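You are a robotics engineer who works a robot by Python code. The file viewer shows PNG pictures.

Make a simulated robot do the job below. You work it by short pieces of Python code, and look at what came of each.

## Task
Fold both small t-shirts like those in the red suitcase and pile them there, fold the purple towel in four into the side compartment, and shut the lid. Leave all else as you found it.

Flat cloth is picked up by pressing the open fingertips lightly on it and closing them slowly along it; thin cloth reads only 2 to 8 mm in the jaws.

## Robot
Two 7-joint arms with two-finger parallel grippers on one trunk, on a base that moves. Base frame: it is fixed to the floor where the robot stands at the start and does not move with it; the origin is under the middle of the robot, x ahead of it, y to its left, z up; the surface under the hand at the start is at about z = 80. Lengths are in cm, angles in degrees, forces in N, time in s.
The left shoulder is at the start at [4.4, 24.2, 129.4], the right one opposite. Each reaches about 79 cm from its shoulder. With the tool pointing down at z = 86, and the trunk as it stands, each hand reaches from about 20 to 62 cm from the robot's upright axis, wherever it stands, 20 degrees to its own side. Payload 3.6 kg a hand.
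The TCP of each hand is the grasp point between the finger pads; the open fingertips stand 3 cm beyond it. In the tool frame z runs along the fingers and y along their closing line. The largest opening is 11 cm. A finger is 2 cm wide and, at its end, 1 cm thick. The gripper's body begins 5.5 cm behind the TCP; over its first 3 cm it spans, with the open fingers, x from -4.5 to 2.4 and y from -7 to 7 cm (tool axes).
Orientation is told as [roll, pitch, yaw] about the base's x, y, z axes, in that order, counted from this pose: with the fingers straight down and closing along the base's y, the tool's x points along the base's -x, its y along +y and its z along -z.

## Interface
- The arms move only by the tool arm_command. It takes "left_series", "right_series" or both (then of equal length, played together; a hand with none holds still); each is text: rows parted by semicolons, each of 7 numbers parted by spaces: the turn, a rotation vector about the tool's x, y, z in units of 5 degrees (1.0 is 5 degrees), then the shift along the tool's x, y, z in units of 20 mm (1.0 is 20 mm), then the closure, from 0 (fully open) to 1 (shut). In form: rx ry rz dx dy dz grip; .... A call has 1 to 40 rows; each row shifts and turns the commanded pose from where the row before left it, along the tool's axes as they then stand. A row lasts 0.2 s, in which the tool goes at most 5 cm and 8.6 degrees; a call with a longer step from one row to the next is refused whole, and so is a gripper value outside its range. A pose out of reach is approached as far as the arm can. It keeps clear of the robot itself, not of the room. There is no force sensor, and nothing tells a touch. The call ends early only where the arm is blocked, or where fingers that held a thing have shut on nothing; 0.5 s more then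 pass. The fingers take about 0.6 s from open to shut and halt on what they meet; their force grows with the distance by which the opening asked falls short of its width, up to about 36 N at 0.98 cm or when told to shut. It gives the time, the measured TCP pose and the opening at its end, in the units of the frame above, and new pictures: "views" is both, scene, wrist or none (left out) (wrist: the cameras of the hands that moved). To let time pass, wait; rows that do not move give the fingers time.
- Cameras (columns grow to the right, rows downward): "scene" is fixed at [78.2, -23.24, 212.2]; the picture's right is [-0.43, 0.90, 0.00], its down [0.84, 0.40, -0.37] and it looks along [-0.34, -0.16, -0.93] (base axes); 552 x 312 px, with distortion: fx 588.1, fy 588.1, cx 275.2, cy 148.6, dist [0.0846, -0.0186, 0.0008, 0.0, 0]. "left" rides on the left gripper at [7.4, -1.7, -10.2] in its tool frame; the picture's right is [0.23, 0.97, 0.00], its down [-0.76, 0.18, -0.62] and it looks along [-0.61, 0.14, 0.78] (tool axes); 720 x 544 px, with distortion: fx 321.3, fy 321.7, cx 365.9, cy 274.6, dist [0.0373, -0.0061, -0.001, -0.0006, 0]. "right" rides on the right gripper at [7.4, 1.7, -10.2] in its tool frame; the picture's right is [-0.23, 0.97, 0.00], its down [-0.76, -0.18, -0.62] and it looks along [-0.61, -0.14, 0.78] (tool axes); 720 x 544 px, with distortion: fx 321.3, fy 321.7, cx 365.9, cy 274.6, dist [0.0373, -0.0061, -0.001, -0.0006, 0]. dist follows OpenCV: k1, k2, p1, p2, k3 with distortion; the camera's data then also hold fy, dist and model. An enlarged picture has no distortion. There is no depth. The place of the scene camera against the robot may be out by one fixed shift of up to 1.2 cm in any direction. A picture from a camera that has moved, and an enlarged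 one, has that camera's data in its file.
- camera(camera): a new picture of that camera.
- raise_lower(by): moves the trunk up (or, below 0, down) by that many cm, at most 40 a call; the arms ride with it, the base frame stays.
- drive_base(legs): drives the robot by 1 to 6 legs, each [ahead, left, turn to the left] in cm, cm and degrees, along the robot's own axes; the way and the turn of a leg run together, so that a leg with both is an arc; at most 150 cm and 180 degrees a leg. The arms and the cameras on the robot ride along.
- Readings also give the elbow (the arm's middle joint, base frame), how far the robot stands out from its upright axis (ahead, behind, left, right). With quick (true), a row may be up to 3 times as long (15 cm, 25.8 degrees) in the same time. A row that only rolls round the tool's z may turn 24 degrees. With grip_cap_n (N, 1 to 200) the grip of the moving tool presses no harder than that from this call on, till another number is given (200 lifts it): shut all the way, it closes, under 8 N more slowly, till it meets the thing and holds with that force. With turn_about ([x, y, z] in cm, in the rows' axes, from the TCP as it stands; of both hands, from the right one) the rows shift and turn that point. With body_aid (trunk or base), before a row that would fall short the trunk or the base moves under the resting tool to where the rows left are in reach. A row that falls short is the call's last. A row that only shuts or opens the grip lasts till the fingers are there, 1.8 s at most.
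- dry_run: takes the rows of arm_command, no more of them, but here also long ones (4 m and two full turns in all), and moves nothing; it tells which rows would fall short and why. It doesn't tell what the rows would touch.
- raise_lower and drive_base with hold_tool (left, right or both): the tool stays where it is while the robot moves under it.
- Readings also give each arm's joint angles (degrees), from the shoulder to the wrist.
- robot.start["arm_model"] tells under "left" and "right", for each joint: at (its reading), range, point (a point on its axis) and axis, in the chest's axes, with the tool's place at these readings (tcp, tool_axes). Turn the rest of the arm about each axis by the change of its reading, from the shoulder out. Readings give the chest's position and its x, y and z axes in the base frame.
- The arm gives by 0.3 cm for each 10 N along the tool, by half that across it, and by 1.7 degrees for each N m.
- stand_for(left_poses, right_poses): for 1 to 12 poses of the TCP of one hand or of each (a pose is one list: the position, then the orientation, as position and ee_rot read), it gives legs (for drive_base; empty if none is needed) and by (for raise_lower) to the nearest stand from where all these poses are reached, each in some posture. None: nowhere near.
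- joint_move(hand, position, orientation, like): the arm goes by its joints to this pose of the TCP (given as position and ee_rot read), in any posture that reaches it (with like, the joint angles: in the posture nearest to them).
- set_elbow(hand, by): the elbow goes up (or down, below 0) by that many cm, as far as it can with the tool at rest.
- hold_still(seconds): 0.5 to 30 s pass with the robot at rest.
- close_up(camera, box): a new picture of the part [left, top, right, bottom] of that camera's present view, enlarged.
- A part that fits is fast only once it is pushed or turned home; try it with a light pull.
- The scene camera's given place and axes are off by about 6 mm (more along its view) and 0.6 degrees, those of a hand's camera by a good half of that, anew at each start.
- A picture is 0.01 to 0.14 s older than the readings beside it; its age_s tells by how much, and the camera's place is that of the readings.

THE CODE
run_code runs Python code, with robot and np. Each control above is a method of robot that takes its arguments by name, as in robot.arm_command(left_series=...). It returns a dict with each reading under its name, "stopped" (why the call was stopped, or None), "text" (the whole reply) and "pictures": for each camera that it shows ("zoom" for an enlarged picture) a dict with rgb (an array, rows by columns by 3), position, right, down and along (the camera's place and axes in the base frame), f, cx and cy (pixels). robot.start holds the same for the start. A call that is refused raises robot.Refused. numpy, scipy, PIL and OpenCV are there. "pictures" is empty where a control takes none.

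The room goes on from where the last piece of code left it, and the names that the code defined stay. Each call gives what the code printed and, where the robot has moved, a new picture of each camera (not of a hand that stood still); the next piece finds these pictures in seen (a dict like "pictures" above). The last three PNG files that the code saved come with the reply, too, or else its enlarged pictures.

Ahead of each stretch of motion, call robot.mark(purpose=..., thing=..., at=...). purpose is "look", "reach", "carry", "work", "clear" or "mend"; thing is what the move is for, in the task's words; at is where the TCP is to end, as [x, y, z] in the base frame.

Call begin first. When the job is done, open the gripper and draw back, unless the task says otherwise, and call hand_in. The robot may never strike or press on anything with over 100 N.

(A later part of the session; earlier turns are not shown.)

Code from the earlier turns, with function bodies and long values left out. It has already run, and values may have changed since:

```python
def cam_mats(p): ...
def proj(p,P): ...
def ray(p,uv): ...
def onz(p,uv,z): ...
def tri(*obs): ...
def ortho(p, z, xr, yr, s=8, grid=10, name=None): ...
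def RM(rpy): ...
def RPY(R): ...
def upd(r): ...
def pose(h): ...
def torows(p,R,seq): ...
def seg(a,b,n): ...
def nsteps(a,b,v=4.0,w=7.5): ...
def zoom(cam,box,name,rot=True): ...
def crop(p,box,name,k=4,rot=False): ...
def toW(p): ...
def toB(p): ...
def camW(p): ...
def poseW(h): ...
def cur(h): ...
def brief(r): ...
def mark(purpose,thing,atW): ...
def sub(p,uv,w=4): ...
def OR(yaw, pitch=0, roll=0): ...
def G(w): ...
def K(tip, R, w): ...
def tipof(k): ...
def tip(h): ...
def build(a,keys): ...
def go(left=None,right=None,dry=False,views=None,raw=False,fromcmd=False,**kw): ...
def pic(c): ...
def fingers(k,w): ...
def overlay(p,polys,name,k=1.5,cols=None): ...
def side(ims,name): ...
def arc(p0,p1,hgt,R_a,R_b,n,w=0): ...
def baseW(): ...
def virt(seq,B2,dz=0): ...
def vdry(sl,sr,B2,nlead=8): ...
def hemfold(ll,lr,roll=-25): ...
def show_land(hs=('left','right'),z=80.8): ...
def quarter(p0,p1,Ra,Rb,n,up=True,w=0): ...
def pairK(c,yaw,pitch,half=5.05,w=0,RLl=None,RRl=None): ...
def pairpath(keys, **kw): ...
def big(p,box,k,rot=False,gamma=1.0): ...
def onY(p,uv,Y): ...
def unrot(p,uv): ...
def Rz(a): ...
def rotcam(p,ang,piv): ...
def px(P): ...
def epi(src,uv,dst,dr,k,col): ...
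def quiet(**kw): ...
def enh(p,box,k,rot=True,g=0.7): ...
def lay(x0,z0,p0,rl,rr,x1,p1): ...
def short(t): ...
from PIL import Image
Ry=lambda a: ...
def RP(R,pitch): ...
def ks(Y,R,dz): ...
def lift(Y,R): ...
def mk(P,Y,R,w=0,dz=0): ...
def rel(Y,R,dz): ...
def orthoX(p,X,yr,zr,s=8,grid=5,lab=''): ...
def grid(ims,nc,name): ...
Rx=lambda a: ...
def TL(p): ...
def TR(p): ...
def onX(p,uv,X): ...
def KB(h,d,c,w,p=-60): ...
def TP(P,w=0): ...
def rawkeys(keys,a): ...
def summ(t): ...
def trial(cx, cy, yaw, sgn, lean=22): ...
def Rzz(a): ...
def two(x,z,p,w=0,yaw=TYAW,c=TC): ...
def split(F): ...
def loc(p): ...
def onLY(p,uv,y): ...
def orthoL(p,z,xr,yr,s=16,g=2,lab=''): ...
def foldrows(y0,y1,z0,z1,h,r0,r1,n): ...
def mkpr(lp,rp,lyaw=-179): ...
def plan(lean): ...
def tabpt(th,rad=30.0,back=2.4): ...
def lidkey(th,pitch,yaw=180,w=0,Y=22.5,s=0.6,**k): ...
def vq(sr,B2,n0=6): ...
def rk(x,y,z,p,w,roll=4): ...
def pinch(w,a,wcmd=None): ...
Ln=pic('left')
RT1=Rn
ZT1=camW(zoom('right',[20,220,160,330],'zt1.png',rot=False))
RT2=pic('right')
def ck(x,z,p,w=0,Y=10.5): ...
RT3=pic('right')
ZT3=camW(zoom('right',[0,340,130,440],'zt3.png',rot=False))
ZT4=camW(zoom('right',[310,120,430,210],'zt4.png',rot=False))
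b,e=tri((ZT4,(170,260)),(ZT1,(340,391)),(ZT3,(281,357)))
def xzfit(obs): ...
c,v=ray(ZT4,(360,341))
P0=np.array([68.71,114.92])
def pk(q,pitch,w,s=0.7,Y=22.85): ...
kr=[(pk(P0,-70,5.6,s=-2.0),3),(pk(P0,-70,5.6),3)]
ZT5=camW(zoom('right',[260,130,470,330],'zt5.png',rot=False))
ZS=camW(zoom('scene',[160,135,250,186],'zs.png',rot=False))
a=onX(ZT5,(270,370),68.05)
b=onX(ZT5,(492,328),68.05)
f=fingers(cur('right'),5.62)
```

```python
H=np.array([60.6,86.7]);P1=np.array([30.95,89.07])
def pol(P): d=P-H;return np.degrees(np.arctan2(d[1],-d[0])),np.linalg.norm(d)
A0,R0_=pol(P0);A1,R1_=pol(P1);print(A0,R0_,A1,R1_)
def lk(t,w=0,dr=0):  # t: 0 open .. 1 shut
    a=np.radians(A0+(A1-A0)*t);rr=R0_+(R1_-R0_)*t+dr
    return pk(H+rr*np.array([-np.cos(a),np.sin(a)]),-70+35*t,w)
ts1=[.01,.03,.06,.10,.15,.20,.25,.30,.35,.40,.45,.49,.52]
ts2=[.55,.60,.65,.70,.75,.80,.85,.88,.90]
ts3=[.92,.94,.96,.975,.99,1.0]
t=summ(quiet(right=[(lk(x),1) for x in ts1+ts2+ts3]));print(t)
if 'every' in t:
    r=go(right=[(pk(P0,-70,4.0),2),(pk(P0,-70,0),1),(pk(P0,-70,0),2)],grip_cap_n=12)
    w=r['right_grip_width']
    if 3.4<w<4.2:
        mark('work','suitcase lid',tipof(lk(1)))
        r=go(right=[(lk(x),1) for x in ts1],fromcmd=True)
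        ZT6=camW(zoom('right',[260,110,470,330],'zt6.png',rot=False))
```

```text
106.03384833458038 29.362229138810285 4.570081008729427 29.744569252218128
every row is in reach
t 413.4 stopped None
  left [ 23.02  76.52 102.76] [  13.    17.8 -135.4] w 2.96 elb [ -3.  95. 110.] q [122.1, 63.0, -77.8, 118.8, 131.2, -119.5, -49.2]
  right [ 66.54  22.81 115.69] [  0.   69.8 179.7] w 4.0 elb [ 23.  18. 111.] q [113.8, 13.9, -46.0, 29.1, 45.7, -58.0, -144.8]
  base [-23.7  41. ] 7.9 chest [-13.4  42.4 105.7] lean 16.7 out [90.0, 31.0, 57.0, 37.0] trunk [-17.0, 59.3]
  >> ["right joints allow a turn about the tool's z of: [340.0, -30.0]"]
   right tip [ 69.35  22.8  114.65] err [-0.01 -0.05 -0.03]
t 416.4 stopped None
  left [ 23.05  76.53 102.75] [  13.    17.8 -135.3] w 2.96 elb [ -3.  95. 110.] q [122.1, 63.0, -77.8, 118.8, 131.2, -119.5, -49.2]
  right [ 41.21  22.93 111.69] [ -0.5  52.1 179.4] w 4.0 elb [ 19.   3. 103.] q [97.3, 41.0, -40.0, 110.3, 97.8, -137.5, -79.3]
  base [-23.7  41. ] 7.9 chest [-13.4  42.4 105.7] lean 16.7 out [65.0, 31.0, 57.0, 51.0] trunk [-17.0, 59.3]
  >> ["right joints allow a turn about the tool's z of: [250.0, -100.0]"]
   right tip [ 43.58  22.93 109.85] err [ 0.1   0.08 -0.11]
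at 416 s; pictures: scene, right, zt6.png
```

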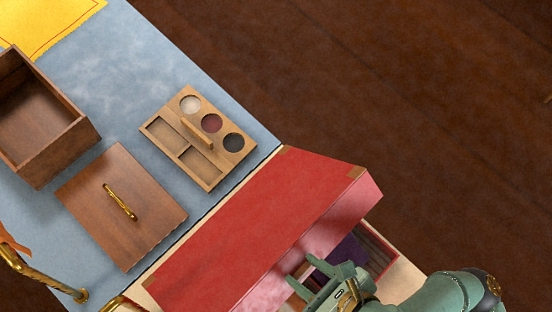

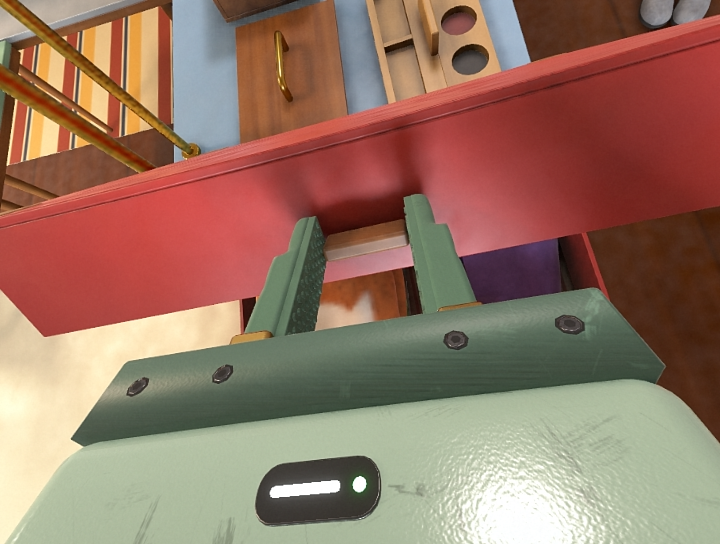

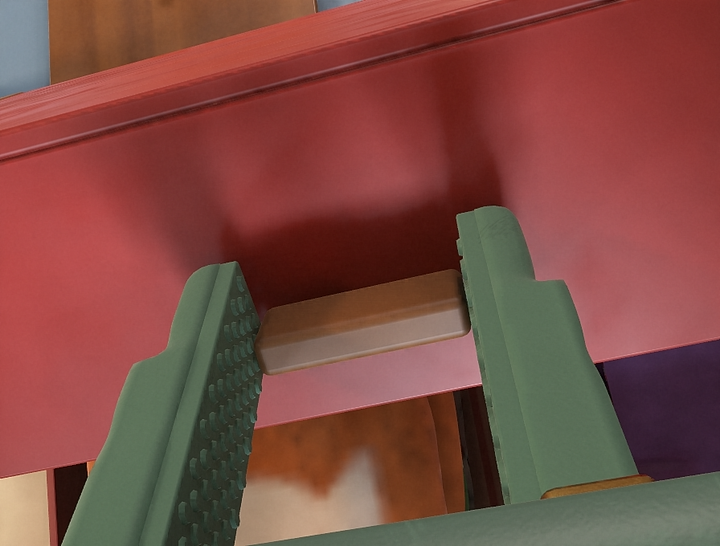

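```python
def intool(p,uvl,uvr,wid=4.0):
    c,v1=ray(p,uvl);_,v2=ray(p,uvr);v1=v1[0];v2=v2[0]
    k=cur('right');R=k[1];t=tipof(k)
    a=R.T@v1;b=R.T@v2;o=R.T@(c-t)
    a=a/a[2];b=b/b[2];d=wid/abs(a[1]-b[1])
    q=o+d*(a+b)/2;return q.round(2),(t+R@q).round(2)
print('top upper',intool(ZT6,(256,347),(466,302),3.95))
print('top lower',intool(ZT6,(262,376),(472,333),3.95))
print('base upper',intool(ZT6,(262,312),(459,268),3.95))
f=fingers(cur('right'),4.0);overlay(ZT6,[*f],'ov.png',k=1.4,cols=[(255,255,0)]*3)
```

```text
top upper (array([-0.43, -0.21, -0.84]), array([ 42.65,  23.14, 110.02]))
top lower (array([-0.89, -0.2 , -1.15]), array([ 42.12,  23.14, 109.86]))
base upper (array([-0.43, -0.22,  0.39]), array([ 43.62,  23.15, 109.27]))
at 416 s; pictures: ov.png
```

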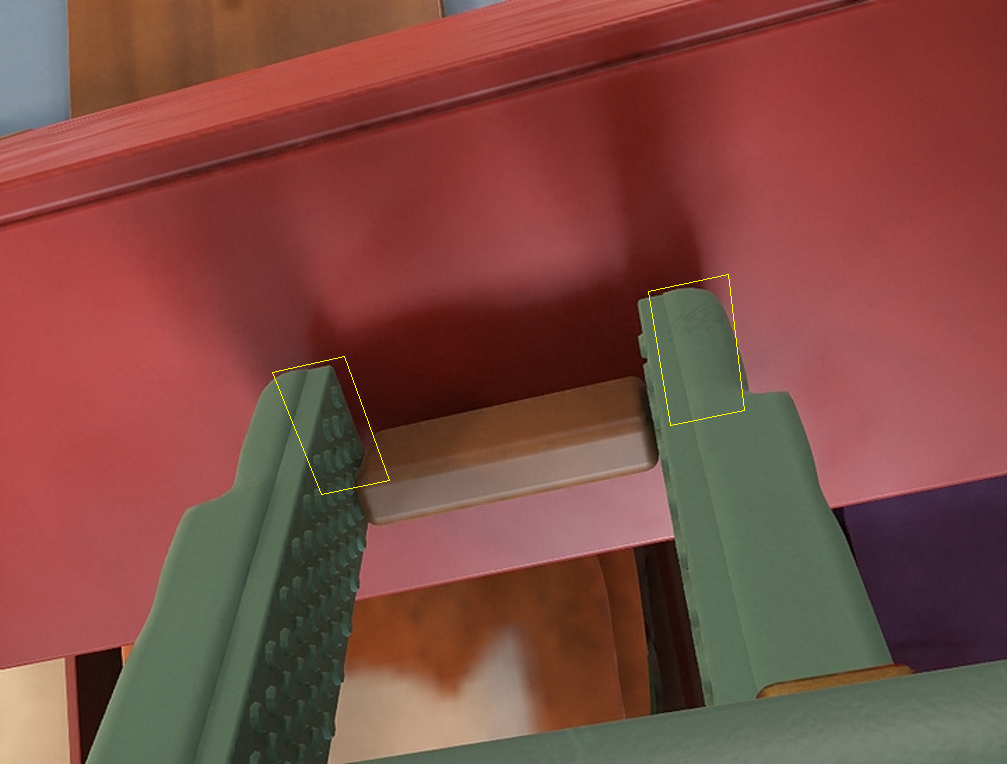

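```python
def lk2(t,p,w=0,dr=-0.1):
    a=np.radians(A0+(A1-A0)*t);rr=R0_+(R1_-R0_)*t+dr
    return pk(H+rr*np.array([-np.cos(a),np.sin(a)]),p,w)
for pe in (-48,-45,-42,-39):
    pf=lambda t:np.interp(t,[.52,.8,1],[-51.8,pe,pe+5])
    print(pe,summ(quiet(right=[(lk2(x,pf(x)),1) for x in [.55,.6,.65,.7,.75,.8,.85,.9,.95,1]])))
```

```text
-48 every row is in reach
-45 every row is in reach
-42 every row is in reach
-39 every row is in reach
at 416 s; pictures: scene
```

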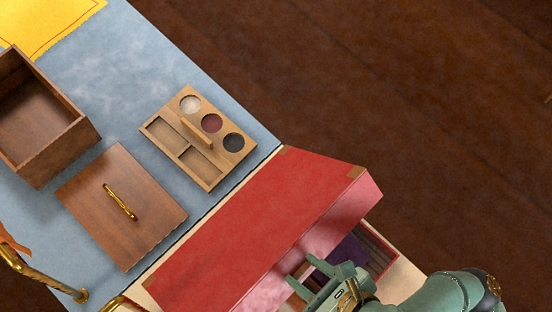

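```python
for pm,pe in ((-52,-48),(-52,-52),(-56,-52),(-56,-56),(-60,-56),(-62,-62),(-66,-70)):
    pf=lambda t:np.interp(t,[.52,.8,1],[-51.8,pm,pe])
    print(pm,pe,summ(quiet(right=[(lk2(x,pf(x)),1) for x in [.55,.6,.65,.7,.75,.8,.85,.9,.95,1]])))
```

```text
-52 -48 right row 9  joint 4 at its end (1 is at the shoulder) 1.8
-52 -52 right row 8, 9, 10  joint 4 at its end (1 is at the shoulder) 1.0
-56 -52 right row 8, 9, 10  joint 4 at its end (1 is at the shoulder) 2.7
-56 -56 right row 7, 8, 9, 10  joint 4 at its end (1 is at the shoulder) 0.7
-60 -56 right row 7, 8, 9, 10  joint 4 at its end (1 is at the shoulder) 2.5
-62 -62 right row 6, 7, 8, 9, 10  joint 4 at its end (1 is at the shoulder) 0.6
-66 -70 right row 6, 7, 8, 9, 10  joint 4 at its end (1 is at the shoulder) 1.7
at 416 s; pictures: scene
```

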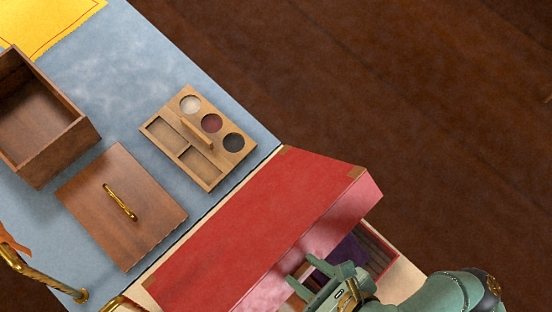

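```python
pf=lambda t:np.interp(t,[.52,.7,.8,1],[-51.8,-50,-46.5,-42])
tsA=[.535,.56,.60,.64,.68,.72,.755,.78,.80]
t=summ(quiet(right=[(lk2(x,pf(x)),1) for x in tsA+[.83,.86,.89,.92,.95,.975,1]]));print(t)
if 'every' in t:
    r=go(right=[(lk2(x,pf(x)),1) for x in tsA],fromcmd=True,grip_cap_n=15)
    ZT7=camW(zoom('right',[260,110,470,330],'zt7.png',rot=False))
    Lx=pic('left');Image.fromarray(Lx['rgb']).save('l.png')
```

```text
every row is in reach
t 418.6 stopped None
  left [ 23.02  76.54 102.75] [  13.    17.8 -135.3] w 2.96 elb [ -3.  95. 110.] q [122.3, 63.0, -77.8, 118.8, 131.4, -119.6, -49.1]
  right [ 32.08  23.01 100.65] [ -0.3  47.1 179.9] w 3.98 elb [ 14.  -2. 100.] q [86.2, 54.1, -46.1, 136.1, 102.6, -135.8, -60.7]
  base [-23.7  41. ] 7.9 chest [-13.4  42.5 105.6] lean 16.8 out [56.0, 31.0, 57.0, 56.0] trunk [-17.0, 59.3]
  >> ["right joints allow a turn about the tool's z of: [230.0, -120.0]"]
   right tip [34.28 23.02 98.61] err [-0.    0.17 -0.04]
at 419 s; pictures: scene, right, zt7.png, l.png
```

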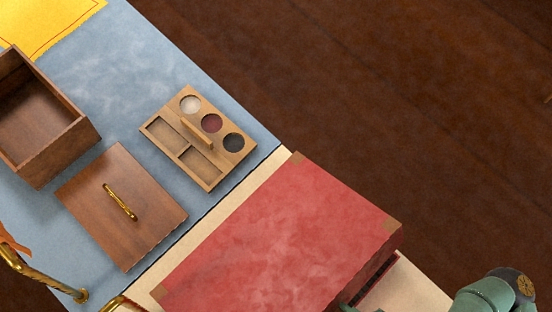

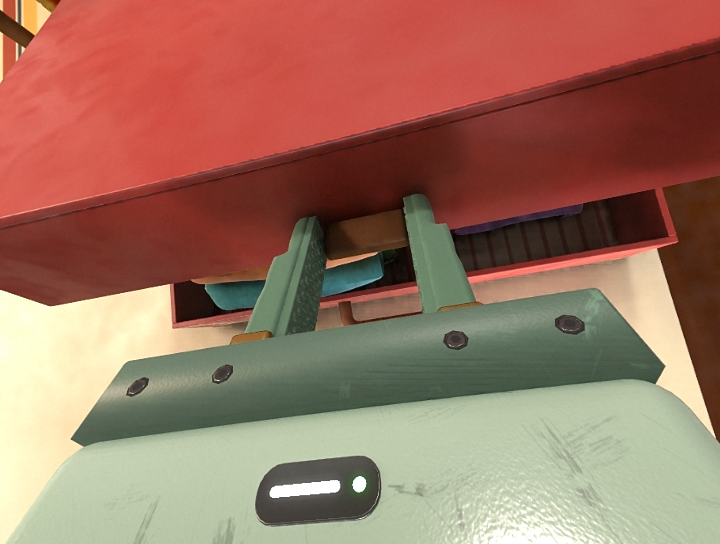

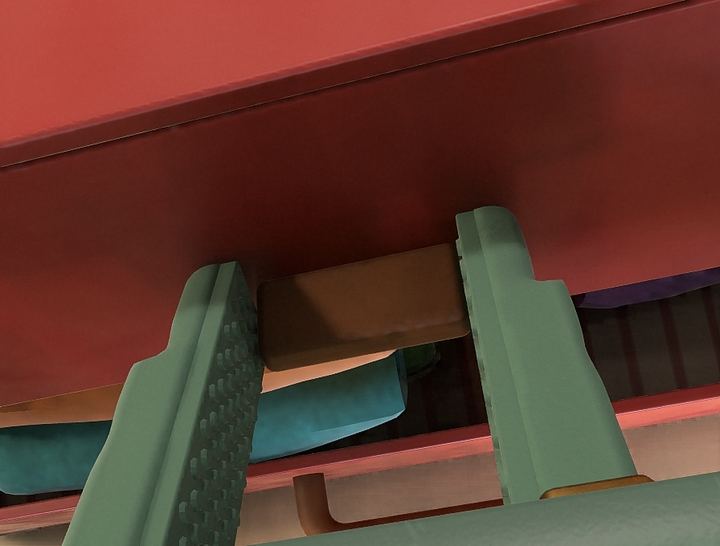

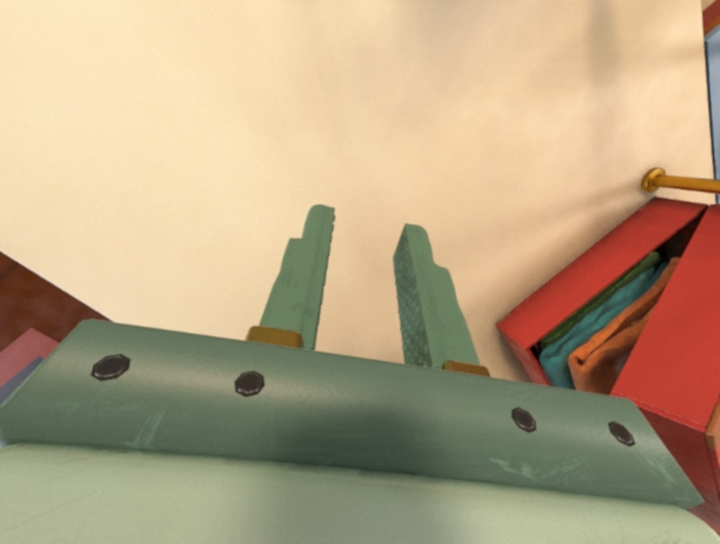

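```python
print('base upper',intool(ZT7,(257,285),(457,243),3.95))
print('top upper',intool(ZT7,(263,362),(469,322),3.95))
RT7=pic('right')
print('front outer',[onz(RT7,uv,86.7).round(2) for uv in [(172,324),(677,238)]])
print('front inner',[onz(ZT7,uv,86.7).round(2) for uv in [(250,464),(700,394)]],'teal',[onz(ZT7,uv,86.5).round(2) for uv in [(404,412),(250,462),(20,493)]])
print('corner before/after',onz(Ln,(500,327),80.2).round(1),onz(Lx,(497,324),80.2).round(1))
```

```text
base upper (array([ 0.04, -0.16,  0.57]), array([34.72, 23.18, 98.25]))
top upper (array([-0.91, -0.21, -0.71]), array([33.13, 23.22, 98.43]))
front outer [array([32.56, 43.31, 86.7 ]), array([32.38,  2.72, 86.7 ])]
front inner [array([32.61, 29.28, 86.7 ]), array([32.33, 14.58, 86.7 ])] teal [array([33.46, 23.84, 86.5 ]), array([32.7 , 29.33, 86.5 ]), array([33.04, 37.91, 86.5 ])]
corner before/after [32.  42.9 80.2] [31.9 43.8 80.2]
at 419 s; pictures: none, as the robot has not moved
```

```python
tsB=[.815,.84,.87,.90,.925,.945,.96,.972,.982,.99]
r=go(right=[(lk2(x,pf(x),dr=np.interp(x,[.8,1],[-.1,0.0])),1) for x in tsB],fromcmd=True)
ZT8=camW(zoom('right',[230,110,500,330],'zt8.png',rot=False))
ZL=camW(zoom('left',[470,170,720,400],'zl.png',rot=False))
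```

```text
t 420.9 stopped None
  left [ 23.    76.58 102.77] [  13.1   17.8 -135.3] w 2.96 elb [ -3.  95. 110.] q [122.1, 63.0, -77.8, 118.8, 131.2, -119.5, -49.2]
  right [29.41 23.06 91.25] [   0.1   42.8 -179.9] w 3.98 elb [11. -4. 95.] q [68.9, 56.6, -47.7, 142.2, 86.5, -128.0, -62.4]
  base [-23.7  41. ] 7.9 chest [-13.5  42.5 105.7] lean 16.7 out [54.0, 31.0, 58.0, 56.0] trunk [-17.0, 59.3]
  >> ["right joints allow a turn about the tool's z of: [230.0, -110.0]"]
   right tip [31.45 23.06 89.05] err [-0.03  0.21 -0.03]
at 421 s; pictures: scene, right, zt8.png, zl.png
```

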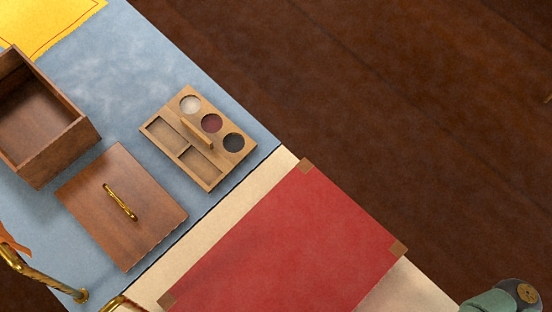

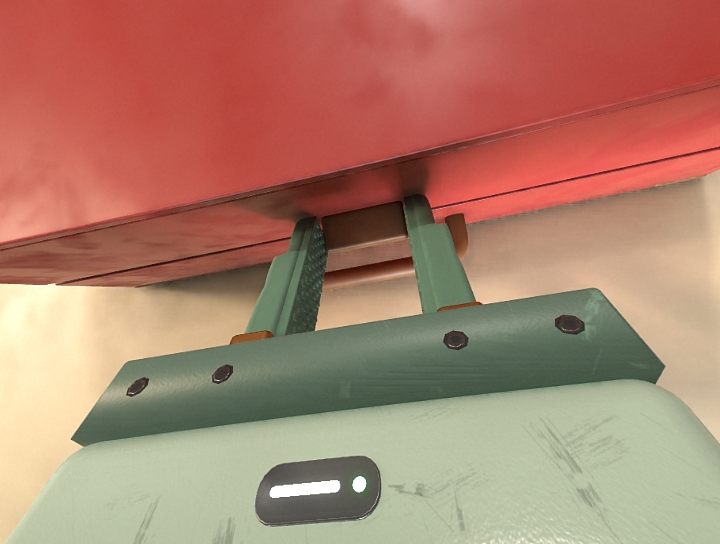

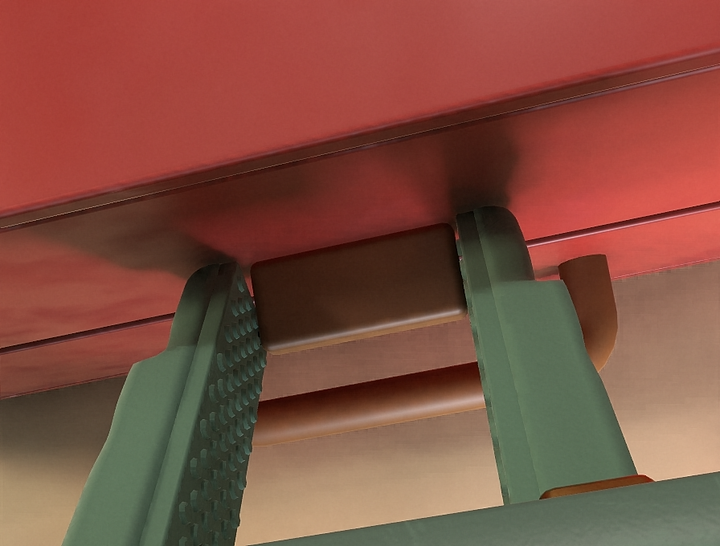

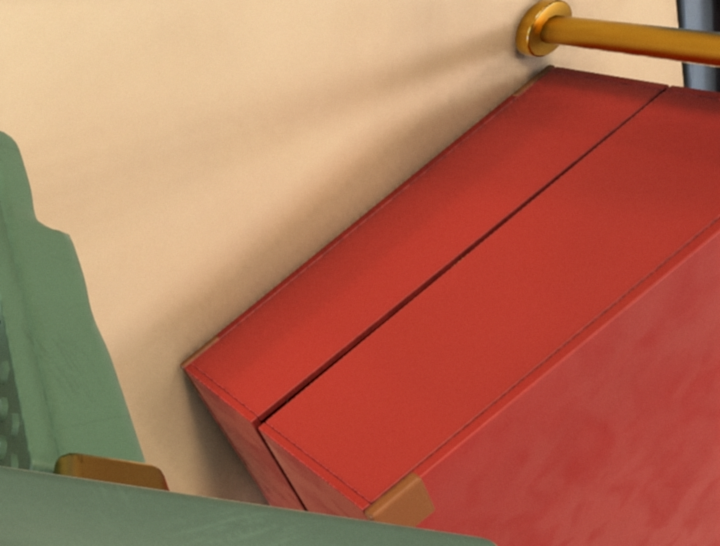

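```python
k1=lk2(1.0,-42,dr=0.0)
t1=tipof(k1)
kr=[(k1,2),(K(t1,k1[1],6.0),3)]
kb=[(K(t1+[-2.6,0,3.6],OR(180,-36),7),3),(K((26,19,100),OR(170,-22),9),4)]
t=summ(quiet(right=kr+kb));print(t)
if 'every' in t:
    r=go(right=kr,fromcmd=True)
    mark('clear','suitcase lid',(26,19,100))
    r=go(right=kb,grip_cap_n=200)
    ZR=camW(zoom('right',[0,0,720,330],'zr.png',rot=False))
    ZL=camW(zoom('left',[470,170,720,400],'zl.png',rot=False))
```

```text
every row is in reach
t 422.1 stopped None
  left [ 23.03  76.56 102.75] [  13.1   17.8 -135.3] w 2.96 elb [ -3.  95. 110.] q [122.1, 63.0, -77.8, 118.8, 131.2, -119.5, -49.2]
  right [29.37 23.02 90.77] [ -0.1  42.2 179.9] w 5.95 elb [11. -4. 95.] q [68.2, 56.7, -47.7, 141.9, 86.0, -127.1, -62.9]
  base [-23.7  41. ] 7.9 chest [-13.4  42.5 105.7] lean 16.7 out [54.0, 31.0, 58.0, 56.0] trunk [-17.0, 59.3]
  >> ["right joints allow a turn about the tool's z of: [230.0, -110.0]"]
   right tip [31.39 23.02 88.55] err [-0.03  0.17 -0.  ]
t 424.5 stopped None
  left [ 23.03  76.55 102.76] [  13.    17.8 -135.3] w 2.96 elb [ -3.  95. 110.] q [122.1, 63.0, -77.8, 118.8, 131.2, -119.5, -49.2]
  right [ 24.98  19.07 102.65] [ -4.   21.4 169.4] w 8.94 elb [ 11.  -6. 107.] q [108.3, 64.4, -57.1, 131.1, 146.6, -140.9, -43.6]
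  base [-23.7  41. ] 7.9 chest [-13.4  42.5 105.7] lean 16.7 out [54.0, 31.0, 58.0, 58.0] trunk [-17.0, 59.3]
  >> ["right joints allow a turn about the tool's z of: [240.0, -140.0]"]
   right tip [26.09 19.07 99.86] err [ 0.09  0.07 -0.14]
at 425 s; pictures: scene, right, zr.png, zl.png
```

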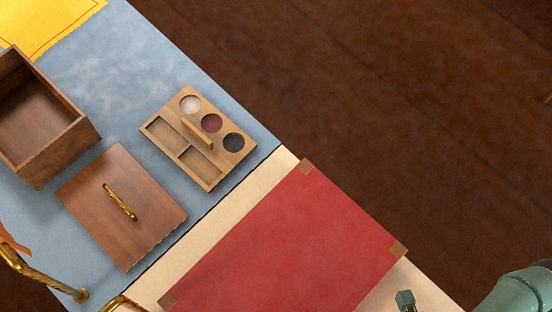

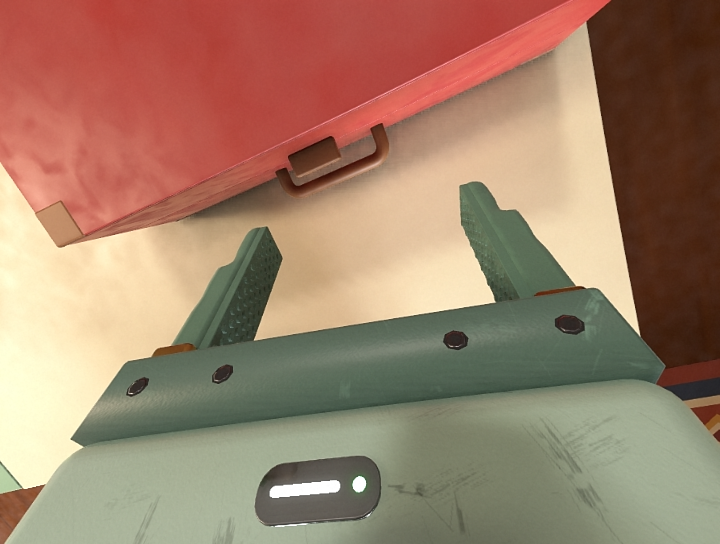

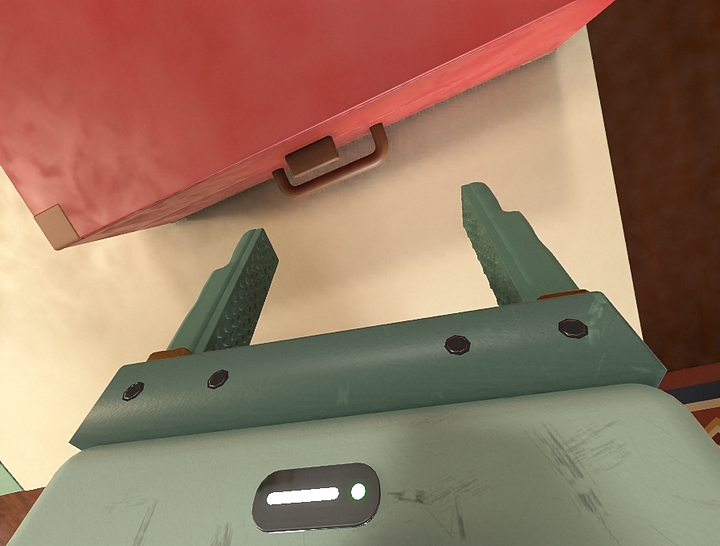

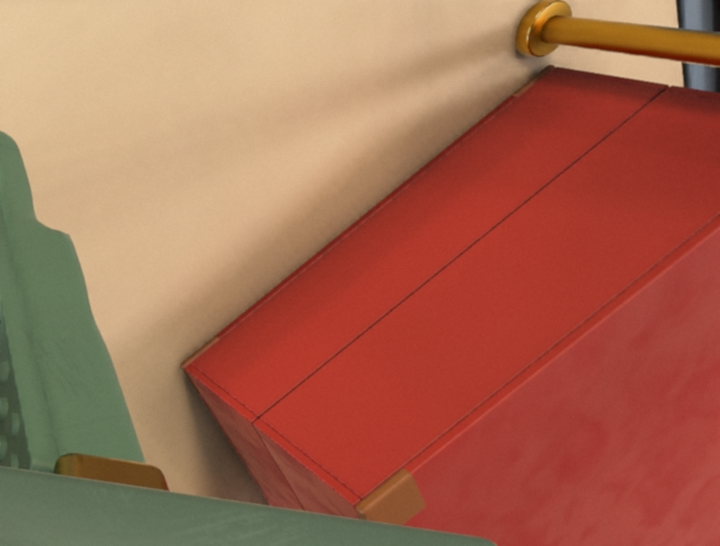

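```python
kl=[(K(tip('left'),cur('left')[1],11),4)]
kr=[(K((23,16,102),OR(165,-16),11),4)]
t=summ(quiet(left=kl,right=kr));print(t)
if 'every' in t:
    mark('clear','suitcase lid',(23,16,102))
    r=go(left=kl,right=kr)
S=pic('scene')
side([Image.fromarray(robot.start['pictures']['scene']['rgb']),Image.fromarray(S['rgb'])],'cmp.png')
```

```text
every row is in reach
t 425.8 stopped None
  left [ 23.04  76.57 102.73] [  13.    17.7 -135.4] w 10.98 elb [ -3.  95. 110.] q [122.1, 63.0, -77.8, 118.8, 131.3, -119.5, -49.2]
  right [ 22.1   16.06 104.89] [ -4.1  15.7 164.2] w 11.01 elb [  7.  -8. 110.] q [125.4, 71.2, -69.8, 129.7, 158.2, -139.9, -42.6]
  base [-23.7  41. ] 7.9 chest [-13.4  42.5 105.7] lean 16.7 out [56.0, 31.0, 58.0, 60.0] trunk [-17.0, 59.3]
  >> ["left joints allow a turn about the tool's z of: [150.0, -240.0]", "right joints allow a turn about the tool's z of: [230.0, -130.0]"]
   left tip [24.14 76.71 99.95] err [ 0.    0.01 -0.03]
   right tip [ 22.93  16.04 102.01] err [-0.07  0.04  0.01]
at 426 s; pictures: scene, right, left, cmp.png
```

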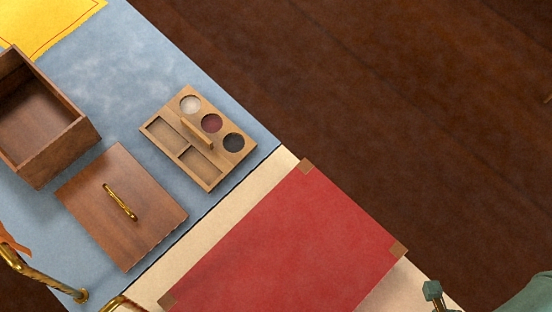

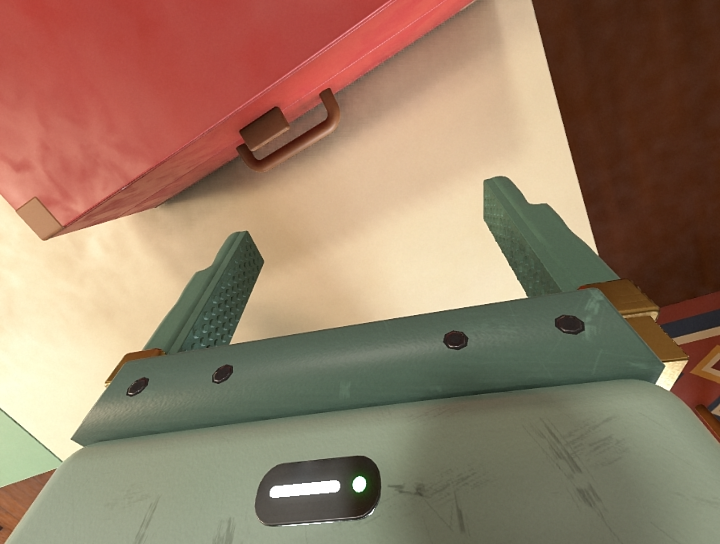

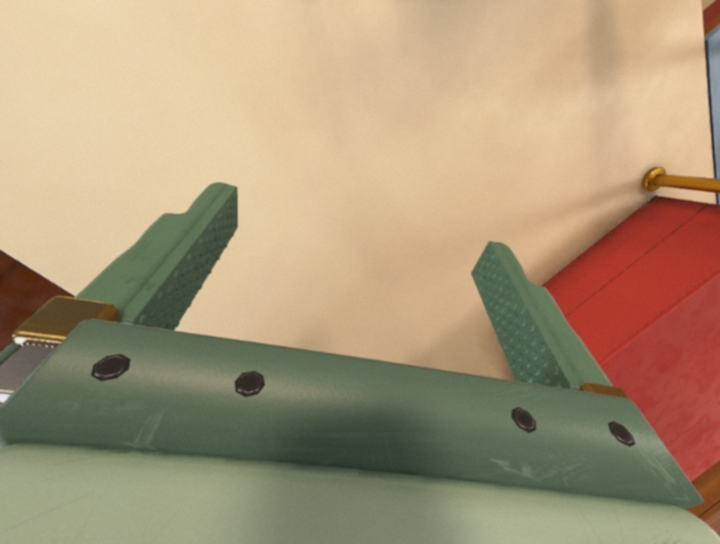

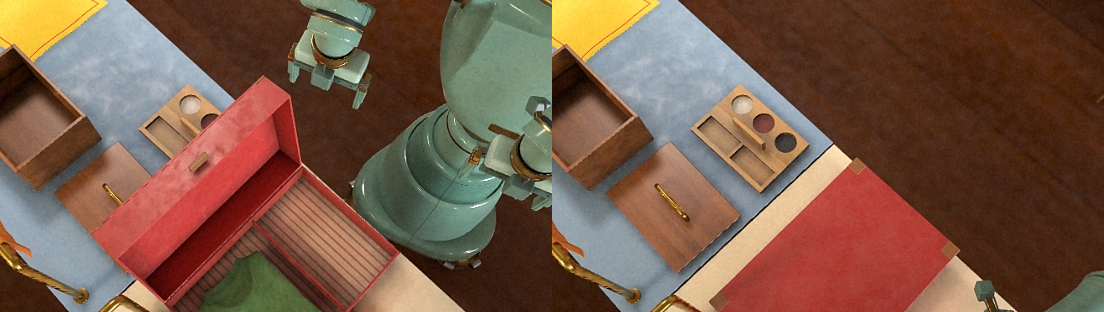

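Request:
hand_in()

```text
Handed in.
```

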